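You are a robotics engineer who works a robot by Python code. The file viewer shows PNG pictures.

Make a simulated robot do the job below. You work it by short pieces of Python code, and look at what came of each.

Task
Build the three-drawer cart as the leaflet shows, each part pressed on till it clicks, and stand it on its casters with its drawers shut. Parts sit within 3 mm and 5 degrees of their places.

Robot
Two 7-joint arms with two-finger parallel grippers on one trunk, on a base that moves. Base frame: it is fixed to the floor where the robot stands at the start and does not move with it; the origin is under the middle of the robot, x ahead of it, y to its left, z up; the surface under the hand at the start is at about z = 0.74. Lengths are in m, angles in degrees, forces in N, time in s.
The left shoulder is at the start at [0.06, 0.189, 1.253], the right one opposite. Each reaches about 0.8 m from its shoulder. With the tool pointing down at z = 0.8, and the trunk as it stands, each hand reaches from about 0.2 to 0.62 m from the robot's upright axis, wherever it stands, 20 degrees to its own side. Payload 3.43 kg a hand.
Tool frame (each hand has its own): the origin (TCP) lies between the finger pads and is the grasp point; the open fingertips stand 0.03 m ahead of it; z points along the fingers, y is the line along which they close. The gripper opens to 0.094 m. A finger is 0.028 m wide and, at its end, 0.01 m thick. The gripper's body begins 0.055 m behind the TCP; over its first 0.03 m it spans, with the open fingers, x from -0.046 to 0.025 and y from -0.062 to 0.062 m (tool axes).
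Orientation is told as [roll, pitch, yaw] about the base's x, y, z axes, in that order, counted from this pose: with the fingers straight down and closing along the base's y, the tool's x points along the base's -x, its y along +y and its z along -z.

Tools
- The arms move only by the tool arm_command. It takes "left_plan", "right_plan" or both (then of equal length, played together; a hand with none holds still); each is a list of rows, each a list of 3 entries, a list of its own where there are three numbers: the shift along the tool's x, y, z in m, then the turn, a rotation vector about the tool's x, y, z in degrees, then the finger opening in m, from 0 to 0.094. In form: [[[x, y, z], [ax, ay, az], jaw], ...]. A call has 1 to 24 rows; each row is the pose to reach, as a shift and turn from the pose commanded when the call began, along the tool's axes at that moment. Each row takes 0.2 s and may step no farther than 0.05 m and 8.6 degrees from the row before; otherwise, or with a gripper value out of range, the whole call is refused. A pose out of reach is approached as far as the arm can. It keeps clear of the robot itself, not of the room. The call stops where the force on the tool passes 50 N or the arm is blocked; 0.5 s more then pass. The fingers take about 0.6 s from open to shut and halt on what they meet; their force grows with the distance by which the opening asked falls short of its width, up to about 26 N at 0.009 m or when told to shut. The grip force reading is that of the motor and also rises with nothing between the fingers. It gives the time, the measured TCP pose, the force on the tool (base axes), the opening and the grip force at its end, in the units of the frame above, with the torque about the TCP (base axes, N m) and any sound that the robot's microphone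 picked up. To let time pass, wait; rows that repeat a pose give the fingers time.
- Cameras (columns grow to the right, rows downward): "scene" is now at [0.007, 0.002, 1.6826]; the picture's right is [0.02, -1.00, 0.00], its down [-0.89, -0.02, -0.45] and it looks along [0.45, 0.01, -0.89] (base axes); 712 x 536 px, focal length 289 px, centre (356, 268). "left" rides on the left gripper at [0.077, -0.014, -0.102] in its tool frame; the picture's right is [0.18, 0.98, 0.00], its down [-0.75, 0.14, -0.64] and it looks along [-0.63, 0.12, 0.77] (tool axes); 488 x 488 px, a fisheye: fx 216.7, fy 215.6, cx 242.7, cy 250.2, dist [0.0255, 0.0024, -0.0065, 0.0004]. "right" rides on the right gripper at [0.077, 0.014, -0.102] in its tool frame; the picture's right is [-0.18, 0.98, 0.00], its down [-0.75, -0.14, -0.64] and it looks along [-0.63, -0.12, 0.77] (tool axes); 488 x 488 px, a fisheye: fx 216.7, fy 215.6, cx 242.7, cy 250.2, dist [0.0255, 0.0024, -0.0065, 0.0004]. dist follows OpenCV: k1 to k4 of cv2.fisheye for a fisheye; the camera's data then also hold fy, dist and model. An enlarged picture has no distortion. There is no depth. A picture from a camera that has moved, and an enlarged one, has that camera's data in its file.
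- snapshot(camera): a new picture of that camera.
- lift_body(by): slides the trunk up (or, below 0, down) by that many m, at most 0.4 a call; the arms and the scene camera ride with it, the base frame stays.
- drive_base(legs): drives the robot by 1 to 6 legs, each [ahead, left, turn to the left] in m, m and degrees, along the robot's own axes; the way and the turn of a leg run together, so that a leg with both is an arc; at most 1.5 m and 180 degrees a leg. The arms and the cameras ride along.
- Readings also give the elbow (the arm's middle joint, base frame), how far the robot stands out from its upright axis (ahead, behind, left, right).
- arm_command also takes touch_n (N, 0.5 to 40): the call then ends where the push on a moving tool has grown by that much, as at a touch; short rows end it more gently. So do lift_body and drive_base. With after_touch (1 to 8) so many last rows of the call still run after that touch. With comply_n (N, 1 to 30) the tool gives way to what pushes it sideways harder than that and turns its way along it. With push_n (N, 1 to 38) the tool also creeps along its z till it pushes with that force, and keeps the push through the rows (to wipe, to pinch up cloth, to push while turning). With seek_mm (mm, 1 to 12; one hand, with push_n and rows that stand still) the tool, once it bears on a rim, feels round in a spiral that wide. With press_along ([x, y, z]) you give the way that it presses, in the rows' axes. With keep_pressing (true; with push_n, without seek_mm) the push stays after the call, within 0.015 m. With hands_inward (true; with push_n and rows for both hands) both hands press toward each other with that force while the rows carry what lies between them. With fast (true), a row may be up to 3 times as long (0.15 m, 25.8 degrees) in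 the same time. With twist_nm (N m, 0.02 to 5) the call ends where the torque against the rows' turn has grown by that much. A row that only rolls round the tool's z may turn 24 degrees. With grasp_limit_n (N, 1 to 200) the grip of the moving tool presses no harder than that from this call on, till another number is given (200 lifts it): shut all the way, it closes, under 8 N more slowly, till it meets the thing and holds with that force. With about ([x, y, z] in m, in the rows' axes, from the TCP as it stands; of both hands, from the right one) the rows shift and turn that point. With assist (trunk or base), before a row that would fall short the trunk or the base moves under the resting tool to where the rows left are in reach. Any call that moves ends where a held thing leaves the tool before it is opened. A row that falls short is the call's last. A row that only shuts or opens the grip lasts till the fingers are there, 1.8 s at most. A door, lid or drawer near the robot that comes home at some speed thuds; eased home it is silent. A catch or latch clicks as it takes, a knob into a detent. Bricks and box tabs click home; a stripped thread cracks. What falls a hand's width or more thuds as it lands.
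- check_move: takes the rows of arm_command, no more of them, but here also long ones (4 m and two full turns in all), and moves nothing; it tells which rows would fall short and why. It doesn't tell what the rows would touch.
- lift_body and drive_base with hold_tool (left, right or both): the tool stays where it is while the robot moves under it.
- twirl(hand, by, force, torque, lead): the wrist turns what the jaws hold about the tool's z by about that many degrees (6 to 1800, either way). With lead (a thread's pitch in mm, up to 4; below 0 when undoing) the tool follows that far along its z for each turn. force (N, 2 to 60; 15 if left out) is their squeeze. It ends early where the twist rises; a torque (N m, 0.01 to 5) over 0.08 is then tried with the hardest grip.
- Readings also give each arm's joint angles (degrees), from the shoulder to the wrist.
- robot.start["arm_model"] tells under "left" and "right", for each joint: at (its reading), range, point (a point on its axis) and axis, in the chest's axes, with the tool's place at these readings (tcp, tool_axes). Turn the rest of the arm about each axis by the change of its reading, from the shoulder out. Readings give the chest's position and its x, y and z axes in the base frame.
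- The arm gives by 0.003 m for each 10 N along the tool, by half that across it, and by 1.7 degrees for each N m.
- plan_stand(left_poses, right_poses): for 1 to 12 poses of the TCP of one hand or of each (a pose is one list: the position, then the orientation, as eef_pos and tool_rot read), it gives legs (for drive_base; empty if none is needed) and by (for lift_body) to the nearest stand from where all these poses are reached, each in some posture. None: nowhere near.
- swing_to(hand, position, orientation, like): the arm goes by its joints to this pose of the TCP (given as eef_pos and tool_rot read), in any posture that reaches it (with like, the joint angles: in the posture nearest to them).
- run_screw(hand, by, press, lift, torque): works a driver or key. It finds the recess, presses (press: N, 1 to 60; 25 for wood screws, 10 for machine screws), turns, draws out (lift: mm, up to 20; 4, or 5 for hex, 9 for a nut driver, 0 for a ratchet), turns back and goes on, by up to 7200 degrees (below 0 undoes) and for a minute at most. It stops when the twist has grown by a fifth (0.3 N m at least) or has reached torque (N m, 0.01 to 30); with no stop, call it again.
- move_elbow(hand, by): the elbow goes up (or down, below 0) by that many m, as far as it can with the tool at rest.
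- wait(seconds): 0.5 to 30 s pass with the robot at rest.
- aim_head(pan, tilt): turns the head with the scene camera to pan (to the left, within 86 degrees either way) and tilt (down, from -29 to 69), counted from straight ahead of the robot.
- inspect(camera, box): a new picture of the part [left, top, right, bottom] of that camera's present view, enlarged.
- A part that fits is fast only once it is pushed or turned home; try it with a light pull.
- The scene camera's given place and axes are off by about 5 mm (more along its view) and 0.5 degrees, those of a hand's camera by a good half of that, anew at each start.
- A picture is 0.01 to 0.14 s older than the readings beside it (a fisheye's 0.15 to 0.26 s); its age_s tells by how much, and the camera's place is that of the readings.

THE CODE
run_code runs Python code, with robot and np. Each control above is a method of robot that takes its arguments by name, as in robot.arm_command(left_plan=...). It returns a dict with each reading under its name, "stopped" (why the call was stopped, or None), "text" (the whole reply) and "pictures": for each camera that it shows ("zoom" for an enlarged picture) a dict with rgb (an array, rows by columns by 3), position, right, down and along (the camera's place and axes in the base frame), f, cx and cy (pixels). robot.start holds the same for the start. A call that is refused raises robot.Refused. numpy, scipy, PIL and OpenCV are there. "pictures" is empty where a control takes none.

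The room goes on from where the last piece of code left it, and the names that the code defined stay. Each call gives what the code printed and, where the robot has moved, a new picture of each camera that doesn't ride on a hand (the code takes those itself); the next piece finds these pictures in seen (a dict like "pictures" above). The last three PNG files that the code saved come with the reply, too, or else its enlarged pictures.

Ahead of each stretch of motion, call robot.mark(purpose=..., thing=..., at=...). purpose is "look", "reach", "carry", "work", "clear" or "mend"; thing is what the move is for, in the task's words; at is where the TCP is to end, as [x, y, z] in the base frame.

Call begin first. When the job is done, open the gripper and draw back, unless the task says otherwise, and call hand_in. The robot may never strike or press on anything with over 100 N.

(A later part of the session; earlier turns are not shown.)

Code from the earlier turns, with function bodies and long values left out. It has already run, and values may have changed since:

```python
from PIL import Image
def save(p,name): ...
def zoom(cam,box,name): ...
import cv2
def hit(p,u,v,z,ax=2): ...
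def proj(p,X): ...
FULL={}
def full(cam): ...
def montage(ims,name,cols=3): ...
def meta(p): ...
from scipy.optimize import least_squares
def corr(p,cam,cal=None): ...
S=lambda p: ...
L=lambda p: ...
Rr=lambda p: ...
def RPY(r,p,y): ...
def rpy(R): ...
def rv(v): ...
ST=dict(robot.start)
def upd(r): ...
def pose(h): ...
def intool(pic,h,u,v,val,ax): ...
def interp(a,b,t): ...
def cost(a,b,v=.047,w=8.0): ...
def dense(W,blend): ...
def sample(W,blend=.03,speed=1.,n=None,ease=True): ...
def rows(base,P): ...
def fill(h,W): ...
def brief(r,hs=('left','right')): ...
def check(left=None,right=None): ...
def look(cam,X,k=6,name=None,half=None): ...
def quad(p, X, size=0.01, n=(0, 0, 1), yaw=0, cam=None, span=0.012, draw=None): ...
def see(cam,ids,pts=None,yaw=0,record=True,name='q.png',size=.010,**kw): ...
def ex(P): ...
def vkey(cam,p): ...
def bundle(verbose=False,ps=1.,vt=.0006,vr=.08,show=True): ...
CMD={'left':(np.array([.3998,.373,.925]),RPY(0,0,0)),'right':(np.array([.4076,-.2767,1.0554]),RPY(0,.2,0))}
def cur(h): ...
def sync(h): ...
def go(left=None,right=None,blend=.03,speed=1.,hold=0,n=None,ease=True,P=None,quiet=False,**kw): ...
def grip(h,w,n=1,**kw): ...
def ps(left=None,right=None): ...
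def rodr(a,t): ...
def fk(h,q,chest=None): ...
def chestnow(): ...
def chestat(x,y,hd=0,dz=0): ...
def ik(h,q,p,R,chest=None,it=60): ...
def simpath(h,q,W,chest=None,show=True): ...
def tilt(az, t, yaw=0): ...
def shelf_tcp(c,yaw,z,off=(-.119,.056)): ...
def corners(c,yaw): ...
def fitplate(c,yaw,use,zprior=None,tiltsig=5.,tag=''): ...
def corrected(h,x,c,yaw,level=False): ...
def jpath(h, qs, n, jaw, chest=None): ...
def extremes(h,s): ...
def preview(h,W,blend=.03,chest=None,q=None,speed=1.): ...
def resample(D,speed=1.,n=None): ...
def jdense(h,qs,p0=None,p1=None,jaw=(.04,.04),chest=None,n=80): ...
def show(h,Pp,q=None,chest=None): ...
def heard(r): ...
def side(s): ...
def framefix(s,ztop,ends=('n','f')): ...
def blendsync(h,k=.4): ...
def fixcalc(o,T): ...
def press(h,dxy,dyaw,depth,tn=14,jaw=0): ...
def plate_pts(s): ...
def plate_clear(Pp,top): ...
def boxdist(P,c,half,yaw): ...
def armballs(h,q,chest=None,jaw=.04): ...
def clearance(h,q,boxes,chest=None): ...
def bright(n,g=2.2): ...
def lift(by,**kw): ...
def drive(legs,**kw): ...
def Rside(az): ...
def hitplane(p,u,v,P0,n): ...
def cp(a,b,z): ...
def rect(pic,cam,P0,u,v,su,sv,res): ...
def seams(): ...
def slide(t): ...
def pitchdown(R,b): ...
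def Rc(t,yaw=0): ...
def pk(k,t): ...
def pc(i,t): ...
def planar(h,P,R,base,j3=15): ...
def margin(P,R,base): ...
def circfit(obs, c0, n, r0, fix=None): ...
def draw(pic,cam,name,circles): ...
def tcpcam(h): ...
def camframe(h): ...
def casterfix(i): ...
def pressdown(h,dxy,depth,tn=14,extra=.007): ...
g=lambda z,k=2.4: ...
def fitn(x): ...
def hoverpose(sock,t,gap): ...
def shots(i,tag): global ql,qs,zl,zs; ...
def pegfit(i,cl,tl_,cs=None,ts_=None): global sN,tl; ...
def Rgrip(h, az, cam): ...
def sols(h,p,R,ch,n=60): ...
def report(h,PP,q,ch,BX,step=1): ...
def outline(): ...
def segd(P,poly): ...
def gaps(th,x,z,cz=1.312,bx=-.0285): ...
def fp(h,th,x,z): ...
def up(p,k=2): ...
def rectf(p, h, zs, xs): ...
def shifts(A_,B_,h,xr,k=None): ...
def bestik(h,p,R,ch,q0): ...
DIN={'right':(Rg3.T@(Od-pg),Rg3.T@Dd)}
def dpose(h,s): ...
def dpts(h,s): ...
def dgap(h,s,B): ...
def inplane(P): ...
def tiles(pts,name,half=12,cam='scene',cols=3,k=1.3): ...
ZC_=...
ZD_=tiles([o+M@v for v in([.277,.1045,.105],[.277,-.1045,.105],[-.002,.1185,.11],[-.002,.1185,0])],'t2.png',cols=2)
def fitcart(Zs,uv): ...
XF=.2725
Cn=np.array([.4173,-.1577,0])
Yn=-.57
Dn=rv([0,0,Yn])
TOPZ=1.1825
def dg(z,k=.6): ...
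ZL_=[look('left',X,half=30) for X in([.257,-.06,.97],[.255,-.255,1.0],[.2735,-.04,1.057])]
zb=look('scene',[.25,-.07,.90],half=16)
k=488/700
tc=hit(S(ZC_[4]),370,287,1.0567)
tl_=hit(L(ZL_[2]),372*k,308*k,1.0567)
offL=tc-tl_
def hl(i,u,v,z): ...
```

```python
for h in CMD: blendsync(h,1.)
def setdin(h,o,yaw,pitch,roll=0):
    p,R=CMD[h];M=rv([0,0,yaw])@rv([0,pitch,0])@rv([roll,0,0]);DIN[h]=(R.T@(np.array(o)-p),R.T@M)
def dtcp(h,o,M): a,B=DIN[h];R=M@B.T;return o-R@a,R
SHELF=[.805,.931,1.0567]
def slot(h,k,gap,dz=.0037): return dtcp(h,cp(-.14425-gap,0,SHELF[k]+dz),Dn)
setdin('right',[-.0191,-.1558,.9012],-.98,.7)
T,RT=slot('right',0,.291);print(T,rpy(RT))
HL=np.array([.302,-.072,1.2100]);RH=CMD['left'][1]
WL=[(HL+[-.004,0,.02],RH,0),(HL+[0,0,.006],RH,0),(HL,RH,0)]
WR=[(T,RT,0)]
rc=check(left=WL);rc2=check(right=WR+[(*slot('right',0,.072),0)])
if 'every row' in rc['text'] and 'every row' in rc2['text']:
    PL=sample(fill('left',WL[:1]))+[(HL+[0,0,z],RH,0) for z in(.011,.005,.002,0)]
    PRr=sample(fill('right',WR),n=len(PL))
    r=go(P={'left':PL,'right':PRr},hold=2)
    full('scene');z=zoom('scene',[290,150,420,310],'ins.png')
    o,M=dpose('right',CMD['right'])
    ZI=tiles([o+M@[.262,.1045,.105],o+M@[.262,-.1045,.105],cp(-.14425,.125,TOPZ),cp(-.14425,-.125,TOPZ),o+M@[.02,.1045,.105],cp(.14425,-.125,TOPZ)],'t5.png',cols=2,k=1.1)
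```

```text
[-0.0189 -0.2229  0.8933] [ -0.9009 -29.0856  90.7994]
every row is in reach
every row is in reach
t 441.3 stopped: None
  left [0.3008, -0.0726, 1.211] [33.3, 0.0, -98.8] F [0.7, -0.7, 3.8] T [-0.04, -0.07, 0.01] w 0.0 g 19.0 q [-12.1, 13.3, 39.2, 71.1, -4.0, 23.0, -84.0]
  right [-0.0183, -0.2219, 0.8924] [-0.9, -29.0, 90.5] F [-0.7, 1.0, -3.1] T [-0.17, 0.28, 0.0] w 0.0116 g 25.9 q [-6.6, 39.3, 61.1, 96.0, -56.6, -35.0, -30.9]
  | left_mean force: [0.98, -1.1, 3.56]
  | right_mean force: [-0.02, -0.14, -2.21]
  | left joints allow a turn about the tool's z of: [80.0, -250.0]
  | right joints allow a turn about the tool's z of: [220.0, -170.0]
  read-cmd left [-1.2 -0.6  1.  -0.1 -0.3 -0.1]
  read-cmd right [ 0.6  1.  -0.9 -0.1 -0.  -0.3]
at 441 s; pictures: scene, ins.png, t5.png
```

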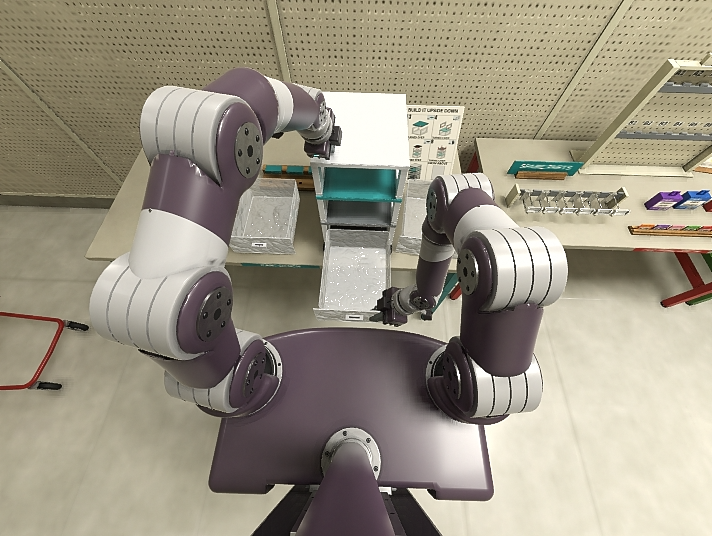

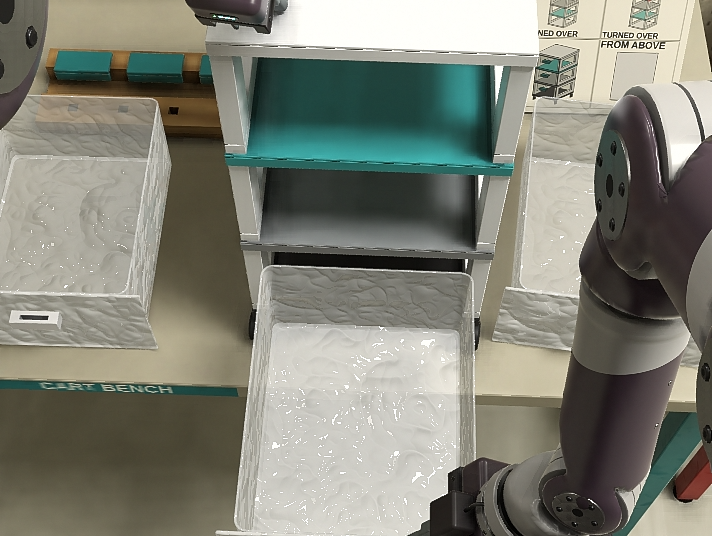

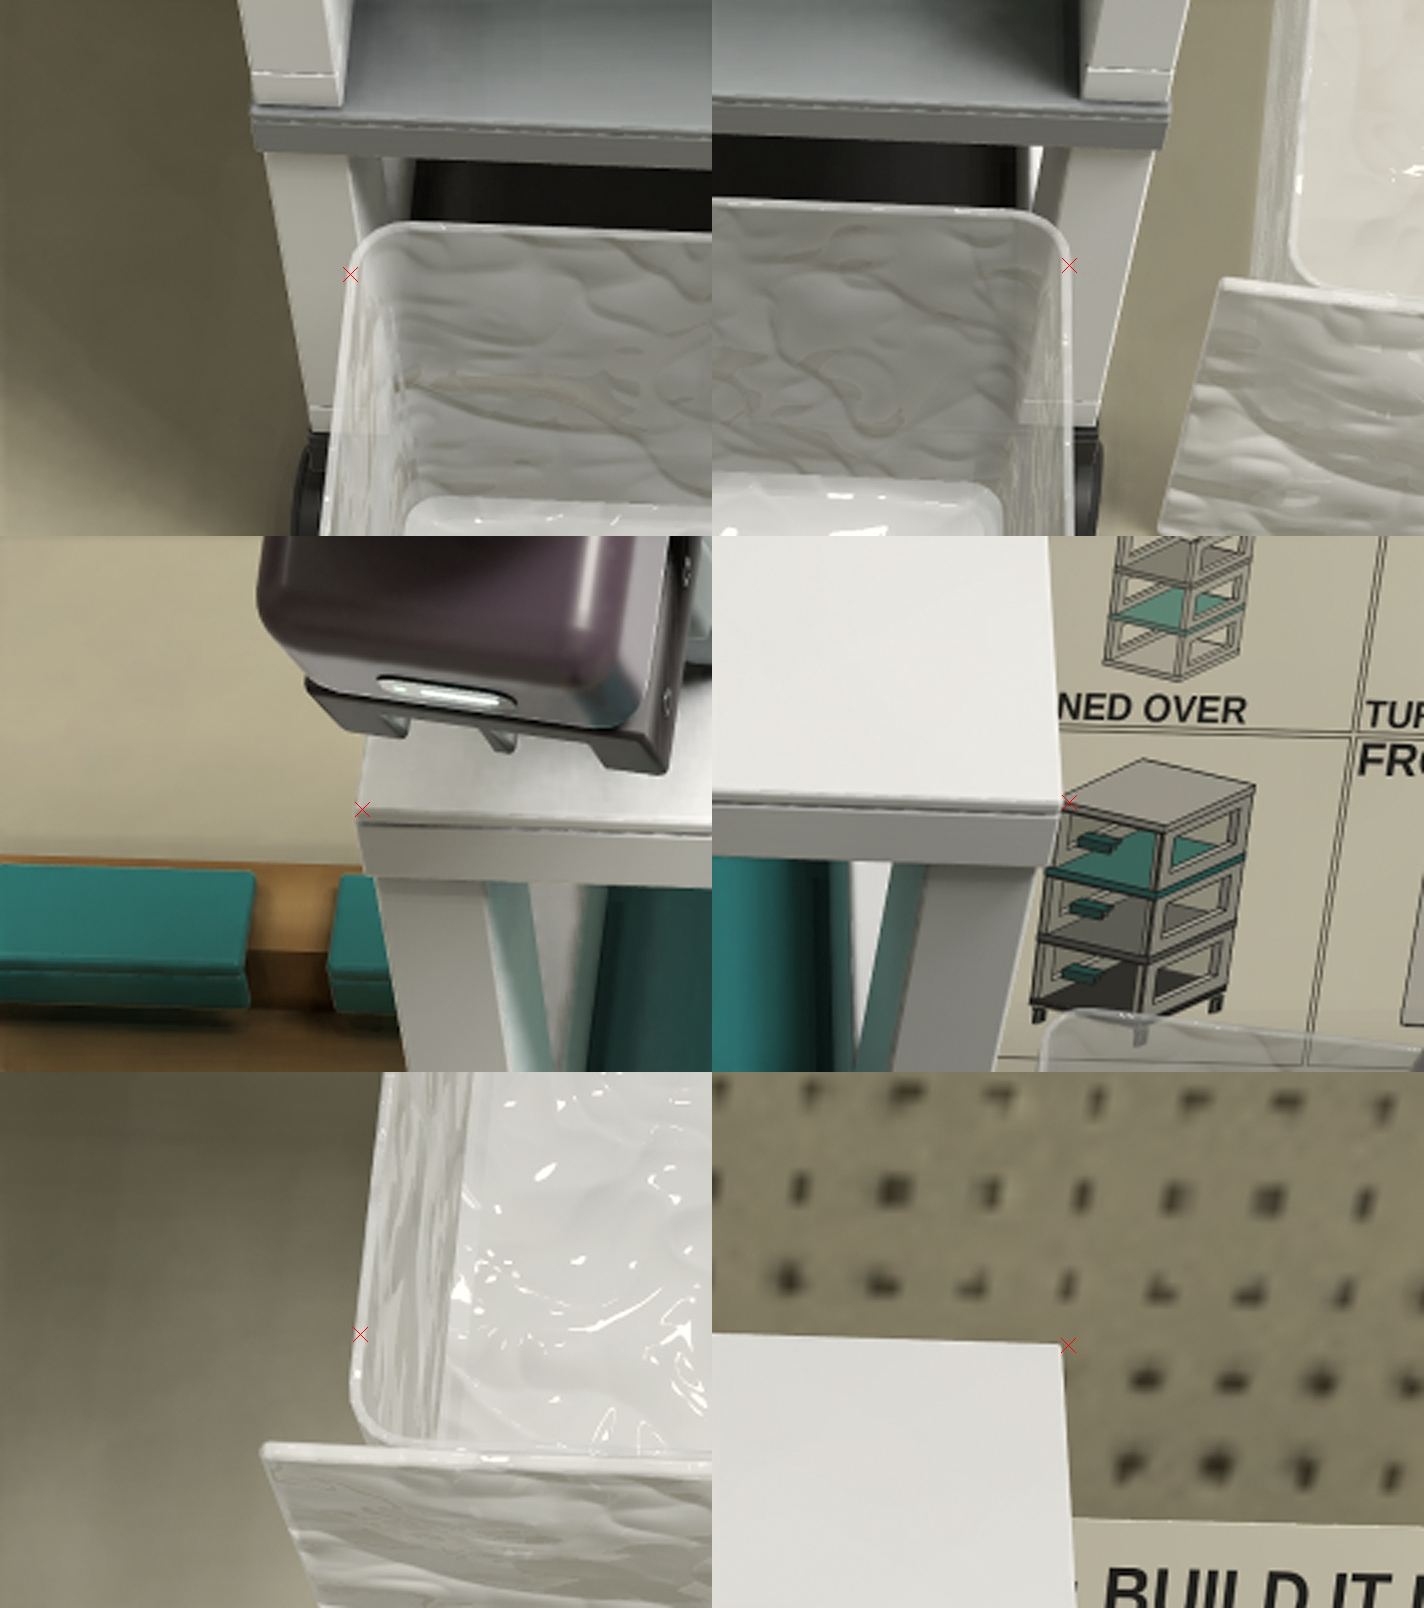

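```python
def align(ZI,k,postL,postR,zpost,wallL,wallR,rearL,rearR,frontL):
    zr=SHELF[k]+.0037+.105
    a,b=hit(S(ZI[0]),*postL,zpost),hit(S(ZI[1]),*postR,zpost);c,d=hit(S(ZI[0]),*wallL,zr),hit(S(ZI[1]),*wallR,zr);e,f=hit(S(ZI[0]),*rearL,zr),hit(S(ZI[1]),*rearR,zr);g_=hit(S(ZI[4]),*frontL,zr)
    print('posts',a,b,'open %.4f'%(a-b)[1]);print('walls',c,d,'width %.4f'%(c-d)[1]);print('rear',e,f,'front',g_)
    dy=((a+b)/2-(c+d)/2);dy=dy[1]-np.tan(np.radians(Yn))*dy[0]
    print('to go left %.1f mm; drawer yaw %.2f (wall) %.2f (rear); cart yaw %.2f (posts)'%(dy*1000,np.degrees(np.arctan2((c-g_)[1],(c-g_)[0])),np.degrees(np.arctan2(-(e-f)[0],(e-f)[1])),np.degrees(np.arctan2(-(a-b)[0],(a-b)[1]))));return dy
dy=align(ZI,0,(343,105),(369,101),.931,(349,274),(358,265),(440,222),(280,207),(356,262))
```

```text
posts [ 0.2749 -0.0492  0.931 ] [ 0.2718 -0.2616  0.931 ] open 0.2125
walls [ 0.245  -0.0513  0.9137] [ 0.2431 -0.2607  0.9137] width 0.2094
rear [ 0.2585 -0.0691  0.9137] [ 0.2568 -0.2449  0.9137] front [ 0.0031 -0.0484  0.9137]
to go left 0.9 mm; drawer yaw -0.68 (wall) -0.55 (rear); cart yaw -0.83 (posts)
at 441 s; pictures: none, as the robot has not moved
```

```python
def enter(h,dy,first=.045,dz=0,tn=3):
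    p,R=CMD[h];u=Dn[:,0];p=p+Dn[:,1]*dy+[0,0,dz]
    r=go(P={h:[(p+u*s,R,0) for s in np.arange(.005,first+.001,.005)]},touch_n=tn);print('other',r[('left' if h=='right' else 'right')+'_force']);return r
robot.mark(purpose='work',thing='drawer',at=[float(x) for x in slot('right',0,.072)[0]])
r=enter('right',.0007)
if not r['stopped']:
    p,R=CMD['right'];r=go(right=[(p+Dn[:,0]*(.291-.045-.073),R,0)],speed=.5);print('left',r['left_force'])
full('scene');z=zoom('scene',[290,150,420,310],'ins.png');full('right');save(FULL['right'],'rr.png')
```

```text
t 443.5 stopped: None
  right [0.0258, -0.2211, 0.8931] [-0.9, -29.0, 90.5] F [-0.6, -0.4, -2.6] T [-0.14, 0.24, 0.03] w 0.0116 g 26.4 q [-5.4, 44.0, 52.0, 94.1, -66.1, -31.7, -20.9]
  | right joints allow a turn about the tool's z of: [210.0, -180.0]
  read-cmd right [-0.3  1.5 -0.2 -0.1 -0.  -0.3]
other [1.4, -1.2, 3.2]
t 445.8 stopped: None
  right [0.199, -0.2227, 0.8933] [-0.9, -29.0, 90.5] F [-1.3, 0.6, -2.9] T [-0.16, 0.28, -0.01] w 0.0116 g 25.3 q [-2.8, 69.6, 13.5, 79.9, -114.2, -32.0, 31.6]
  | right joints allow a turn about the tool's z of: [140.0, -220.0]
  read-cmd right [-0.1  1.6 -0.  -0.1 -0.  -0.3]
left [1.1, -0.4, 3.0]
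at 446 s; pictures: scene, ins.png, rr.png
```

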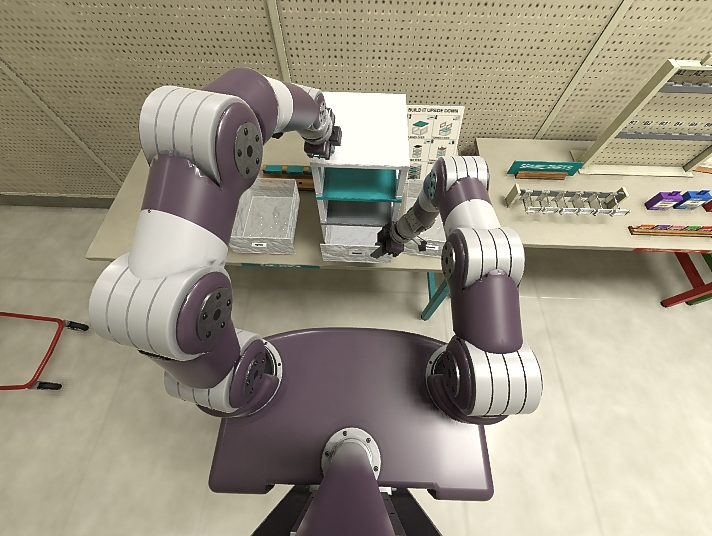

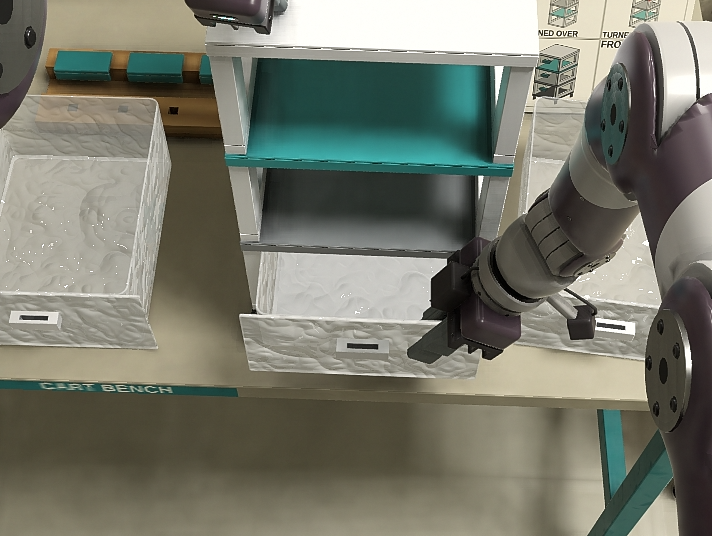

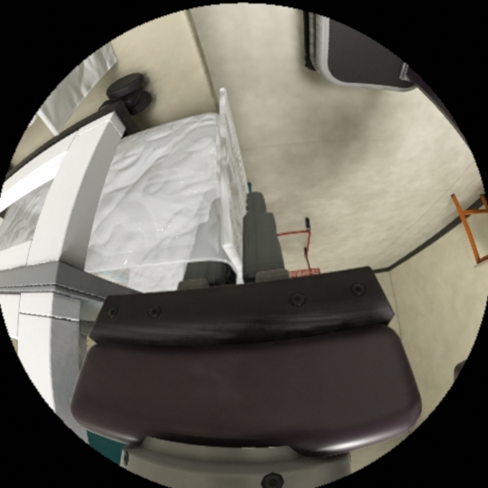

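```python
p,R=CMD['right'];ch=chestnow();q0=np.array(ST['right_joint angles'])
pd=p-[0,0,.0033];p1=pd-.078*R[:,2];q1,e=ik('right',q0,p1,R,ch,it=200)
Y2=-6.5;D2_=rv([0,0,Y2]);C2=np.array([.281,-.303,0])-D2_@[0,.1185,0];G2=C2+D2_@[.0015,-.052,.817];R2_=RPY(0,0,90+Y2);PRE2=G2+[0,0,.085]
qp,e=ik('right',[15,75,12,55,0,28,-100],PRE2,R2_,ch,it=300);print(np.round(q1),np.round(qp),e,np.round(ik('right',qp,G2,R2_,ch,it=300)[0]))
OB={'cart':([Cn[0],Cn[1],.961],[.145,.126,.222],Yn),'D3':([.235,-.156,.86],[.055,.12,.056],0),'D2':([.405,-.436,.795],[.14,.12,.055],Y2)}
for qm in([9,38,40,100,0,-14,-85],):
    D=dense([(pd,R,.035),(p1,R,.035)],0)[:-1]+jdense('right',[q1,qm,qp],p0=(p1,R),p1=(PRE2,R2_),jaw=(.035,.04));PRr=resample(D);print(len(PRr));report('right',PRr,q0.copy(),ch,OB)
print(robot.check_move(right_plan=rows(CMD['right'],PRr[:24]))['text'])
```

```text
[   2.   60.   12.   88. -122.  -35.   35.] [ 15.  74.  11.  57.  -0.  37. -98.] 1.0192910051701276e-05 [ 15.  93.   7.  41.  -0.  39. -98.]
15
[ 0.199 -0.237  0.912] [  -1.   67.   13.   82. -117.  -33.   33.] 0.000 cart 0.011(body) D3 0.034(body) D2 0.102(body) tip 0.072 -0.019 0.118
[ 0.198 -0.259  0.953] [   2.   60.   12.   88. -121.  -35.   35.] 0.000 cart 0.012(body) D3 0.080(body) D2 0.141(body) tip 0.073 0.011 0.125
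[ 0.192 -0.251  0.966] [   3.   55.   18.   91. -105.  -35.   20.] 0.000 cart 0.023(body) D3 0.086(body) D2 0.156(body) tip 0.077 0.025 0.141
[ 0.193 -0.252  0.971] [  3.  49.  26.  93. -87. -34.   3.] 0.000 cart 0.030(body) D3 0.089(body) D2 0.166(body) tip 0.072 0.031 0.142
[ 0.196 -0.267  0.972] [  4.  44.  33.  93. -70. -33. -11.] 0.000 cart 0.034(body) D3 0.095(body) D2 0.174(body) tip 0.065 0.032 0.132
[ 0.197 -0.291  0.969] [  4.  39.  41.  92. -54. -30. -25.] 0.000 cart 0.039(body) D3 0.101(body) D2 0.180(body) tip 0.061 0.029 0.120
[ 0.192 -0.32   0.964] [  5.  35.  47.  91. -40. -27. -38.] 0.000 cart 0.053(body) D3 0.105(body) D2 0.184(body) tip 0.071 0.043 0.114
[ 0.181 -0.351  0.958] [  6.  31.  54.  88. -26. -22. -51.] 0.000 cart 0.075(body) D3 0.103(body) D2 0.187(body) tip 0.100 0.073 0.113
[ 0.162 -0.381  0.95 ] [  7.  27.  58.  86. -12. -17. -67.] 0.000 cart 0.099(body) D3 0.113(body) D2 0.188(body) tip 0.138 0.105 0.120
[ 0.138 -0.399  0.942] [  9.  26.  60.  85.  -1. -10. -82.] 0.000 cart 0.119(body) D3 0.121(body) D2 0.184(body) tip 0.171 0.129 0.136
[ 0.134 -0.409  0.932] [ 10.  30.  58.  82.  -3.  -1. -86.] 0.000 cart 0.122(body) D3 0.121(body) D2 0.169(body) tip 0.183 0.140 0.137
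[ 0.174 -0.427  0.917] [ 12.  41.  49.  72.  -0.  11. -94.] 0.000 cart 0.112(body) D3 0.118(body) D2 0.134(body) tip 0.173 0.152 0.095
[ 0.215 -0.445  0.907] [ 13.  52.  40.  60.  -0.  23. -96.] 0.000 cart 0.122(body) D3 0.126(body) D2 0.116(body) tip 0.172 0.170 0.053
[ 0.248 -0.463  0.903] [ 14.  63.  32.  50.  -0.  34. -97.] 0.000 cart 0.136(body) D3 0.140(body) D2 0.109(body) tip 0.182 0.187 0.026
[ 0.263 -0.473  0.902] [ 15.  69.  26.  44.  -0.  41. -98.] 0.000 cart 0.145(body) D3 0.150(body) D2 0.107(body) tip 0.190 0.197 0.022
every row is in reach
at 446 s; pictures: scene
```

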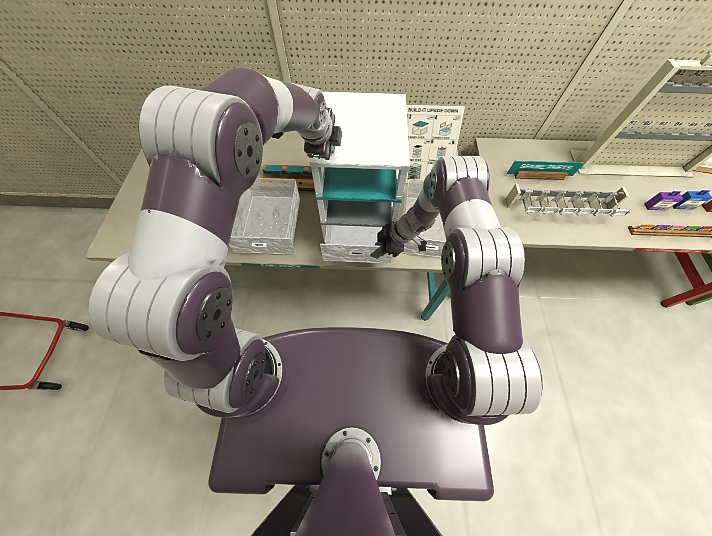

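```python
robot.mark(purpose='clear',thing='drawer',at=[float(x) for x in p1])
r=go(P={'right':[(pd,R,0),(pd,R,.035)]},quiet=True);print(r['right_force'],r['right_width'])
robot.mark(purpose='reach',thing='drawer',at=[float(x) for x in G2])
r=go(P={'right':PRr},hold=2);print('left',r['left_force'])
full('scene');full('right')
z=look('right',G2+[0,0,.03],half=80);im=g(z,1.1).copy()
cv2.polylines(im,[np.array([proj(Rr(z),C2+D2_@[0,v,.85]) for v in(-.1185,.1185)]).astype(np.int32)],False,(255,0,0),1)
montage([im,zoom('scene',[290,150,470,290],'ins.png')],'p3.png')
```

```text
[-0.6, -0.1, 0.4] 0.0349
t 450.1 stopped: None
  right [0.2636, -0.4693, 0.903] [0.0, -0.2, 83.5] F [0.5, -0.1, -0.8] T [0.02, 0.02, 0.0] w 0.04 g 0.1 q [14.7, 69.0, 24.2, 47.4, 0.3, 39.4, -98.0]
  | left_mean force: [-0.3, 0.8, 4.23]
  | right_mean force: [0.16, -0.26, 0.05]
  | right joints allow a turn about the tool's z of: [270.0, -70.0]
  read-cmd right [ 0.4  3.3  1.   0.2 -0.  -0. ]
left [-0.8, -0.7, 3.6]
at 450 s; pictures: scene, ins.png, p3.png
```

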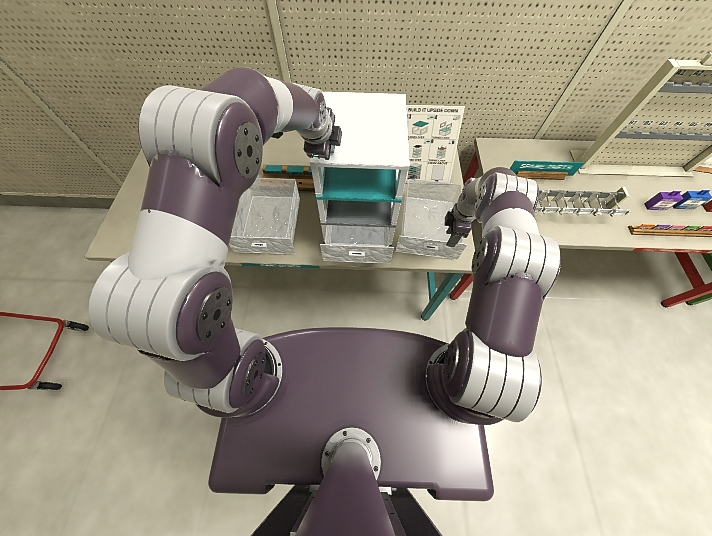

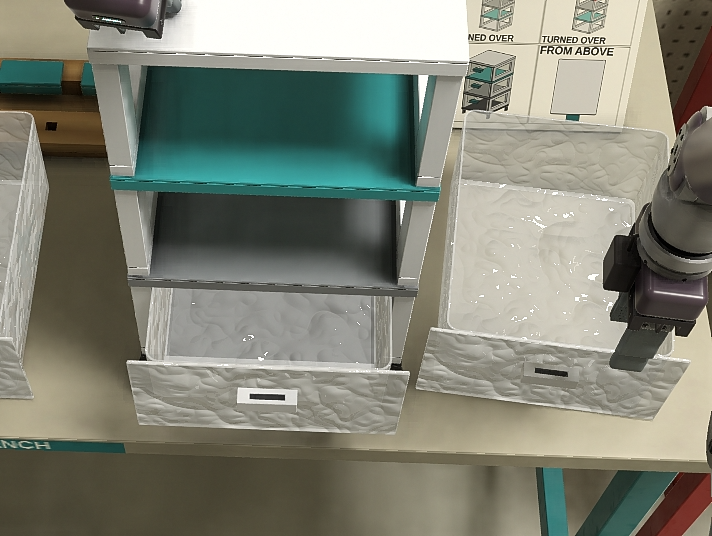

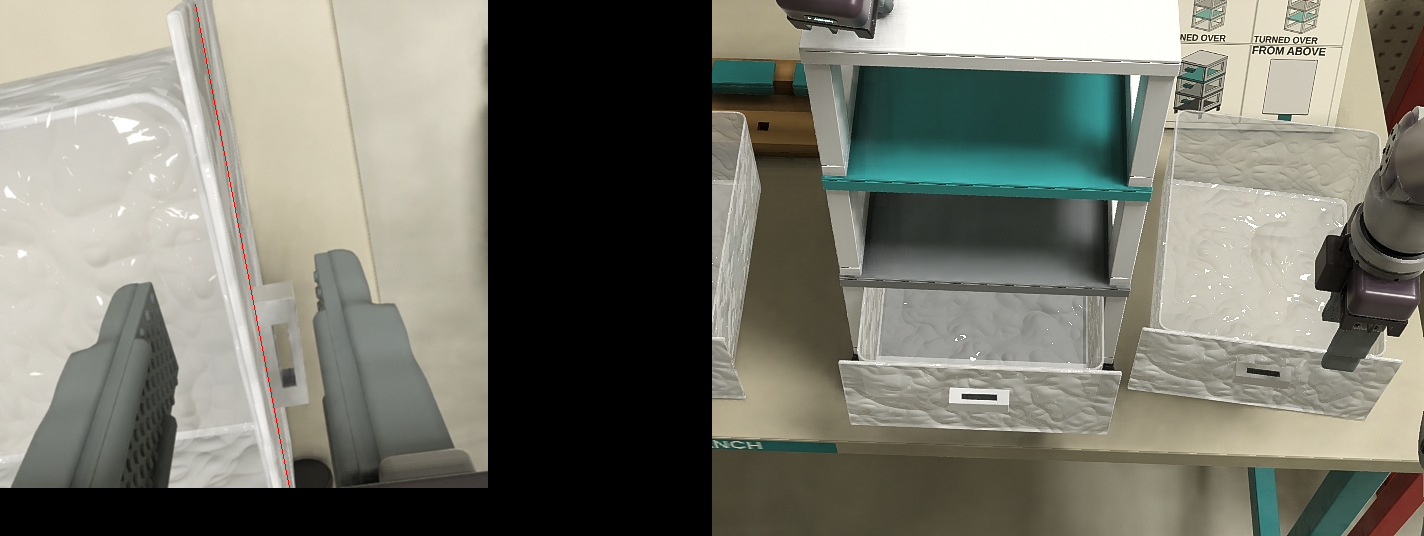

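```python
a,b=hit(Rr(z),177,15,.85),hit(Rr(z),280,485,.85);zs_=look('scene',C2+[0,0,.85],half=42);print(a,b,np.degrees(np.arctan2(-(b-a)[0],(b-a)[1])))
Y2=float(np.degrees(np.arctan2(-(b-a)[0],(b-a)[1])));D2_=rv([0,0,Y2]);c=hit(Rr(z),176,9,.85);C2=c+D2_@[.0015,.1185,0];C2[2]=0
G2=C2+D2_@[0,-.054,.817];R2_=RPY(0,0,90+Y2);print(C2,G2)
blendsync('right',1.)
r=go(right=[(G2+[0,0,.05],R2_,.04),(G2,R2_,.04)],speed=.6,blend=.015)
if not r['stopped'] and abs(r['right_force'][2])<3: r=grip('right',0)
full('right');REF2=FULL['right'];full('scene');save(look('scene',C2+[.12,0,.82],half=45),'p3.png')
```

```text
[ 0.2588 -0.5379  0.85  ] [ 0.2757 -0.3806  0.85  ] -6.108865169387864
[ 0.2727 -0.4214  0.    ] [ 0.267 -0.475  0.817]
t 451.7 stopped: None
  right [0.2686, -0.4778, 0.8167] [0.2, 0.2, 84.0] F [0.1, -1.5, 0.8] T [-0.02, 0.01, 0.0] w 0.04 g 0.1 q [15.1, 92.2, 14.0, 31.0, -0.4, 42.8, -98.3]
  | right joints allow a turn about the tool's z of: [270.0, -70.0]
  read-cmd right [ 1.6 -2.8 -0.3 -0.2  0.2  0.1]
t 452.2 stopped: None
  right [0.2673, -0.4783, 0.8167] [-0.1, 0.2, 83.9] F [-1.4, -0.7, 1.1] T [0.0, -0.23, -0.04] w 0.0118 g 26.0 q [15.3, 91.8, 14.4, 31.3, -0.3, 42.2, -98.4]
  | left_mean force: [0.15, 0.59, 3.68]
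  | right_mean force: [-0.28, -0.1, 0.03]
  | right joints allow a turn about the tool's z of: [270.0, -70.0]
  read-cmd right [ 0.3 -3.3 -0.3 -0.2 -0.1  0. ]
at 452 s; pictures: scene, p3.png
```

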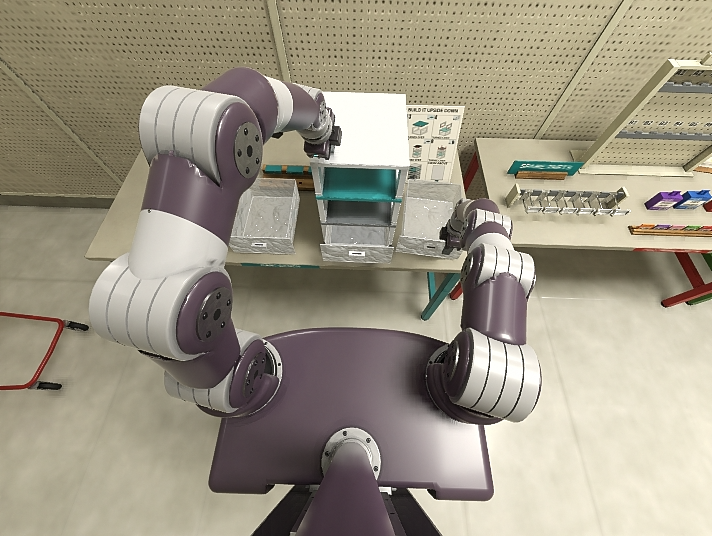

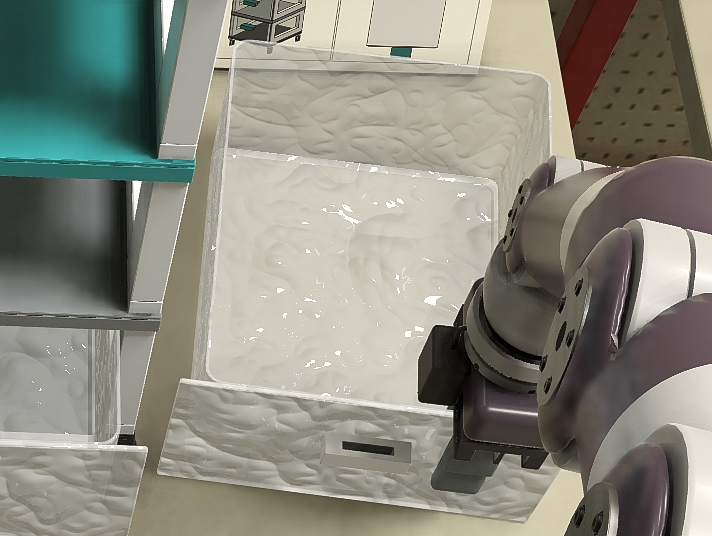

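```python
z=look('scene',C2+[.12,0,.82],half=45);q=S(z);a,b,c,d,e=[hit(q,*u) for u in((232,60,.845),(206,360,.845),(260,42,.845),(530,73,.845),(181,379,.85))]
yw=np.degrees(np.arctan2((a-b)[1],(a-b)[0]));print(a,b,c,d,e,yw,np.degrees(np.arctan2(-(c-d)[0],(c-d)[1])))
blendsync('right',1.);p,R=CMD['right'];Dw=rv([0,0,yw]);vv=(Dw.T@(b-p))[1]-.1047;print('centre to the left of the TCP',vv,'length',(Dw.T@(c-p))[0])
setdin('right',np.r_[(p+Dw@[0,vv,0])[:2],.74],yw,.5)
T,RT=slot('right',1,.291);print(T,rpy(RT))
W=[(p+[0,-.003,.035],R,0),([.16,-.485,.93],RT,0),([-.005,-.48,1.005],RT,0),([-.022,-.40,1.014],RT,0),(T,RT,0)]
PP=sample(fill('right',W),.03,speed=.9);OB={'cart':([Cn[0],Cn[1],.961],[.145,.126,.222],Yn),'D3':([.235,-.156,.86],[.055,.12,.056],0)}
q=np.array(ST['right_joint angles'])
for s in PP:
    q,e=ik('right',q,s[0],s[1]);print(np.round(s[0],3),np.round(q),'%.3f'%e,dgap('right',s,OB))
print(robot.check_move(right_plan=rows(CMD['right'],PP[:24]))['text'])
```

```text
[ 0.5398 -0.3459  0.845 ] [ 0.3004 -0.3187  0.845 ] [ 0.5564 -0.3654  0.845 ] [ 0.5359 -0.5428  0.845 ] [ 0.2829 -0.3024  0.85  ] -6.473905311812143 -6.5924053696738385
centre to the left of the TCP 0.057612984593290714 length 0.27456575169203495
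[-0.0192 -0.211   1.0114] [-0.6     0.2033 89.8021]
[ 0.267 -0.48   0.839] [ 15.  86.  17.  35.  -0.  42. -99.] 0.000 cart 0.022 D3 0.029 maxx 0.561
[ 0.241 -0.482  0.871] [  16.   71.   27.   46.   -0.   35. -101.] 0.000 cart 0.030 D3 0.030 maxx 0.532
[ 0.208 -0.483  0.895] [  18.   59.   35.   57.   -0.   29. -104.] 0.000 cart 0.043 D3 0.031 maxx 0.495
[ 0.175 -0.484  0.919] [  19.   48.   40.   66.   -0.   24. -108.] 0.000 cart 0.043 D3 0.033 maxx 0.456
[ 0.139 -0.484  0.94 ] [  21.   39.   45.   75.   -0.   20. -110.] 0.000 cart 0.041 D3 0.047 maxx 0.418
[ 0.101 -0.483  0.957] [  23.   31.   49.   84.   -0.   16. -112.] 0.000 cart 0.041 D3 0.046 maxx 0.381
[ 0.064 -0.482  0.974] [  25.   23.   52.   92.    0.   12. -115.] 0.000 cart 0.040 D3 0.045 maxx 0.343
[ 0.026 -0.481  0.991] [  28.   16.   54.  100.    0.    9. -118.] 0.000 cart 0.039 D3 0.044 maxx 0.305
[-0.006 -0.465  1.006] [  28.    8.   56.  108.    1.    6. -118.] 0.000 cart 0.023 D3 0.031 maxx 0.273
[-0.017 -0.425  1.011] [  21.    5.   57.  114.    0.    3. -110.] 0.000 cart 0.009 D3 0.018 maxx 0.263
[-0.021 -0.384  1.014] [  10.    7.   53.  121.    4.   -1. -104.] 0.000 cart 0.014 D3 0.021 maxx 0.258
[-0.021 -0.343  1.013] [ -1.   7.  53. 121.  10.  -2. -98.] 0.000 cart 0.014 D3 0.021 maxx 0.258
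[-0.021 -0.302  1.013] [-12.   9.  51. 121.  16.  -1. -93.] 0.000 cart 0.014 D3 0.020 maxx 0.259
[-0.02  -0.26   1.012] [-23.  14.  46. 121.  21.  -1. -88.] 0.000 cart 0.013 D3 0.019 maxx 0.259
[-0.019 -0.227  1.012] [-30.  20.  37. 123.  26.  -1. -85.] 0.000 cart 0.013 D3 0.019 maxx 0.260
[-0.019 -0.211  1.011] [-33.  24.  32. 125.  28.  -1. -84.] 0.000 cart 0.013 D3 0.019 maxx 0.260
every row is in reach
at 452 s; pictures: scene, 929_zoom.png
```

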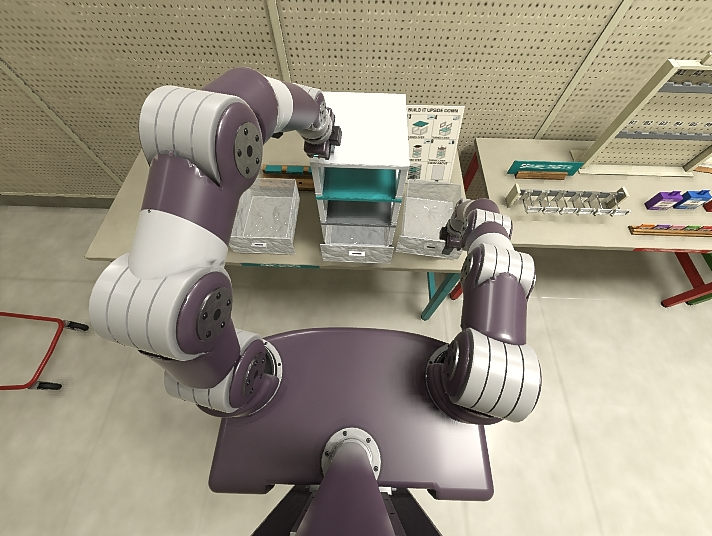

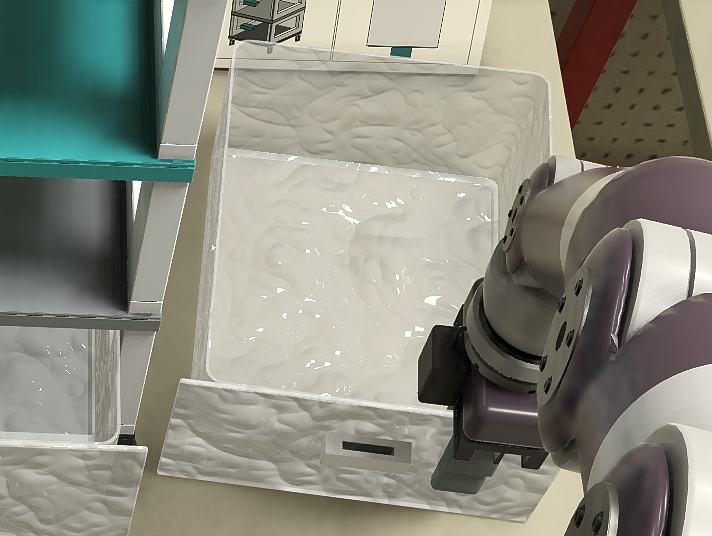

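```python
W=[(p+[0,-.004,.035],R,0),([.16,-.49,.93],RT,0),([-.03,-.49,1.012],RT,0),([-.036,-.38,1.016],RT,0),(T+[-.008,-.03,.002],RT,0),(T,RT,0)]
rc=check(right=W)
robot.mark(purpose='carry',thing='drawer',at=[float(x) for x in slot('right',1,.072)[0]])
def shotsD(h,name):
    global ZI
    full('scene');o,M=dpose(h,pose(h))
    ZI=tiles([o+M@[.262,.1045,.105],o+M@[.262,-.1045,.105],cp(-.14425,.125,TOPZ),cp(-.14425,-.125,TOPZ),o+M@[.02,.1045*(1 if h=='right' else -1),.105],cp(.14425,-.125,TOPZ)],name,cols=2,k=1.1)
if 'every row' in rc['text']:
    r=go(right=W,speed=.9,hold=2);shotsD('right','t6.png');full('left');save(FULL['left'],'ll.png')
```

```text
every row is in reach
t 456.1 stopped: None
  right [-0.0212, -0.2074, 1.0113] [-0.1, 0.5, 89.6] F [-0.7, 0.4, -2.0] T [-0.17, 0.28, 0.03] w 0.0117 g 26.0 q [-33.8, 1.4, 62.0, 105.0, -2.4, 11.7, -52.9]
  | left_mean force: [-0.52, -0.15, 5.38]
  | right_mean force: [0.23, 0.68, -2.18]
  | right joints allow a turn about the tool's z of: [220.0, -280.0]
  read-cmd right [-2.   3.6 -0.1 -0.3  0.5 -0.2]
at 456 s; pictures: scene, t6.png, ll.png
```

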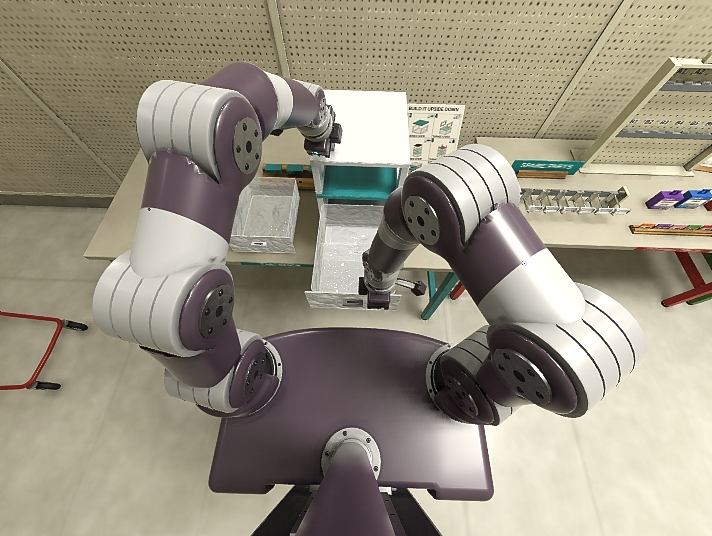

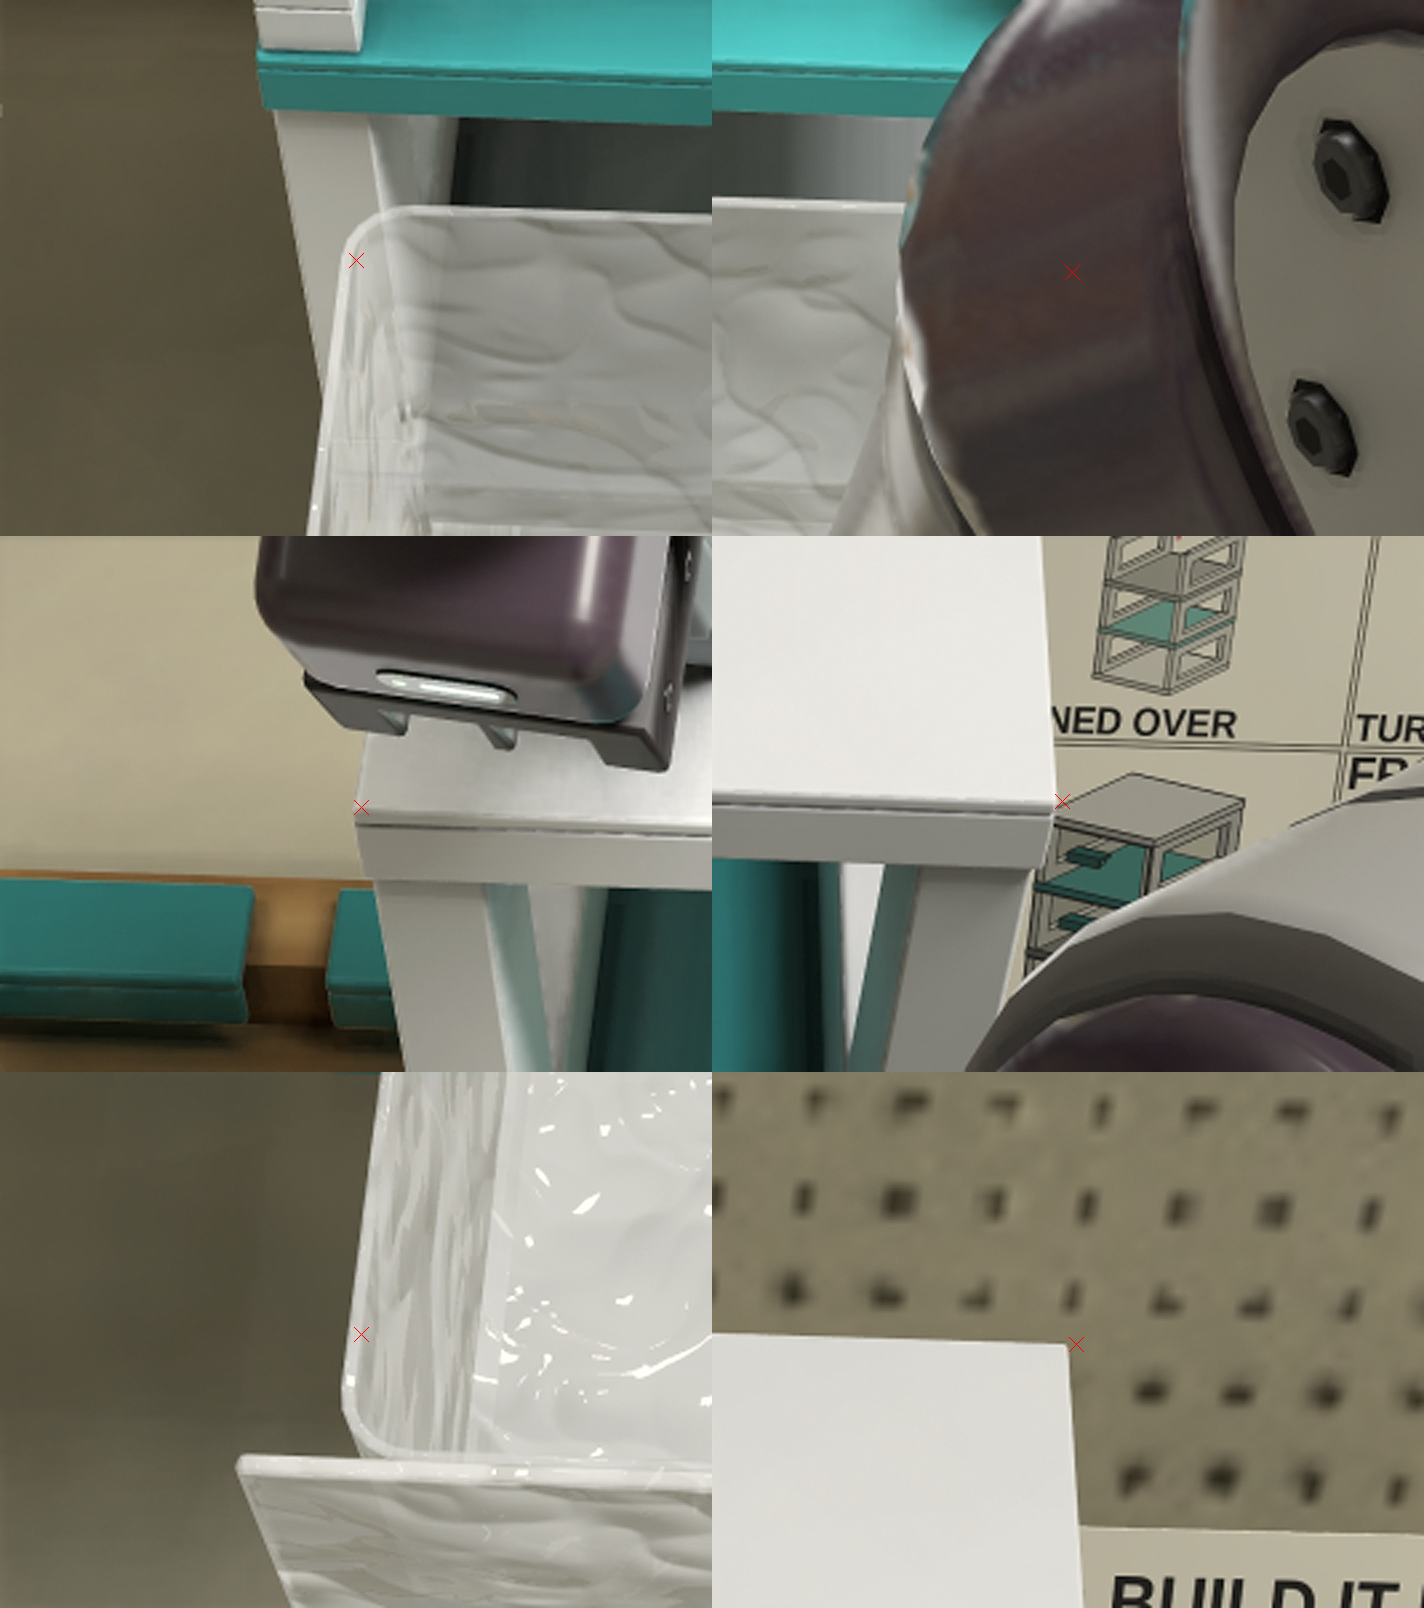

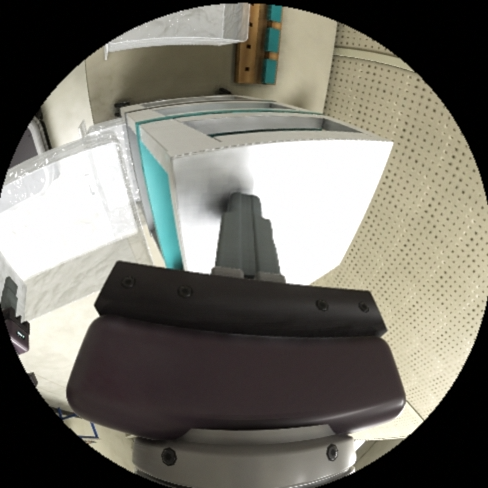

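```python
o,M=dpose('right',pose('right'))
ZL_=[look('left',o+M@[.26,.09,.105],half=34)];Image.fromarray(cv2.resize(dg(ZL_[0]),(976,976),interpolation=cv2.INTER_CUBIC)).save('t3.png');print(o+M@[.277,0,.105])
```

```text
[ 0.2575 -0.1534  1.0369]
at 456 s; pictures: t3.png
```

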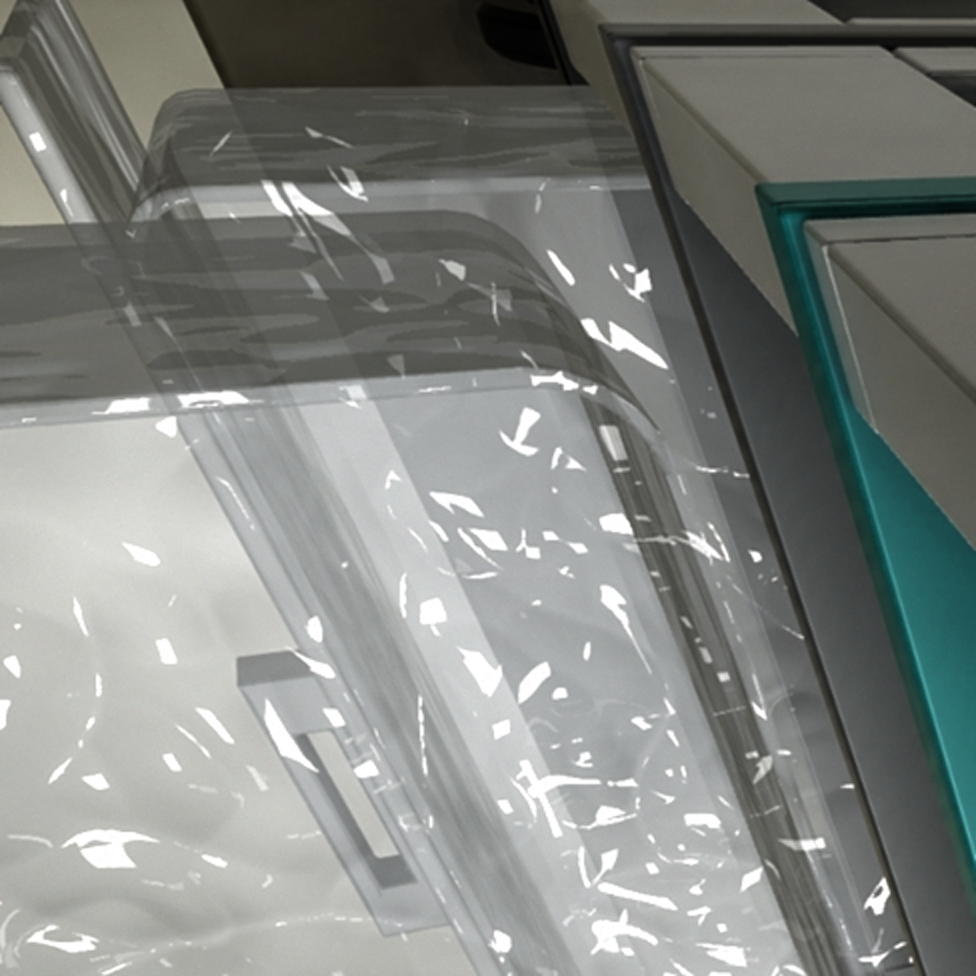

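```python
tc=hit(S(ZI[0]),256,52,1.0567);tl_=hit(L(ZL_[0]),783/2,207/2,1.0567);offL=tc-tl_;print(tc,tl_)
for zz in(1.032,1.035,1.038,1.041):
    a=hit(L(ZL_[0]),450/2,372/2,zz)+offL;b=hit(S(ZI[0]),338,290,zz);c=hit(L(ZL_[0]),742/2,640/2,zz)+offL;d=hit(S(ZI[0]),440,207,zz)
    print(zz,'left wall',np.round(a[:2],4),np.round(b[:2],4),'rear',np.round(c[:2],4),np.round(d[:2],4))
post=hit(S(ZI[0]),360,51,1.0567);fr=hit(S(ZI[4]),349,262,1.0397);print('post',post,'front wall',fr)
print([np.round(hit(S(ZI[k]),*u,TOPZ),4) for k,u in((2,(355,277)),(3,(344,267)),(5,(356,274)))])
```

```text
[ 0.274  -0.03    1.0567] [ 0.2735 -0.0255  1.0567]
1.032 left wall [ 0.2379 -0.0478] [ 0.2405 -0.0452] rear [ 0.2566 -0.0801] [ 0.2602 -0.0622]
1.035 left wall [ 0.238  -0.0472] [ 0.2381 -0.0457] rear [ 0.2565 -0.0791] [ 0.2578 -0.0627]
1.038 left wall [ 0.2381 -0.0465] [ 0.2358 -0.0463] rear [ 0.2564 -0.078 ] [ 0.2553 -0.0631]
1.041 left wall [ 0.2382 -0.0459] [ 0.2334 -0.0468] rear [ 0.2562 -0.077 ] [ 0.2529 -0.0636]
post [ 0.275  -0.0487  1.0567] front wall [ 0.0013 -0.0438  1.0397]
[array([ 0.273 , -0.0305,  1.1825]), array([ 0.2713, -0.2803,  1.1825]), array([ 0.5596, -0.2827,  1.1825])]
at 456 s; pictures: none, as the robot has not moved
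```

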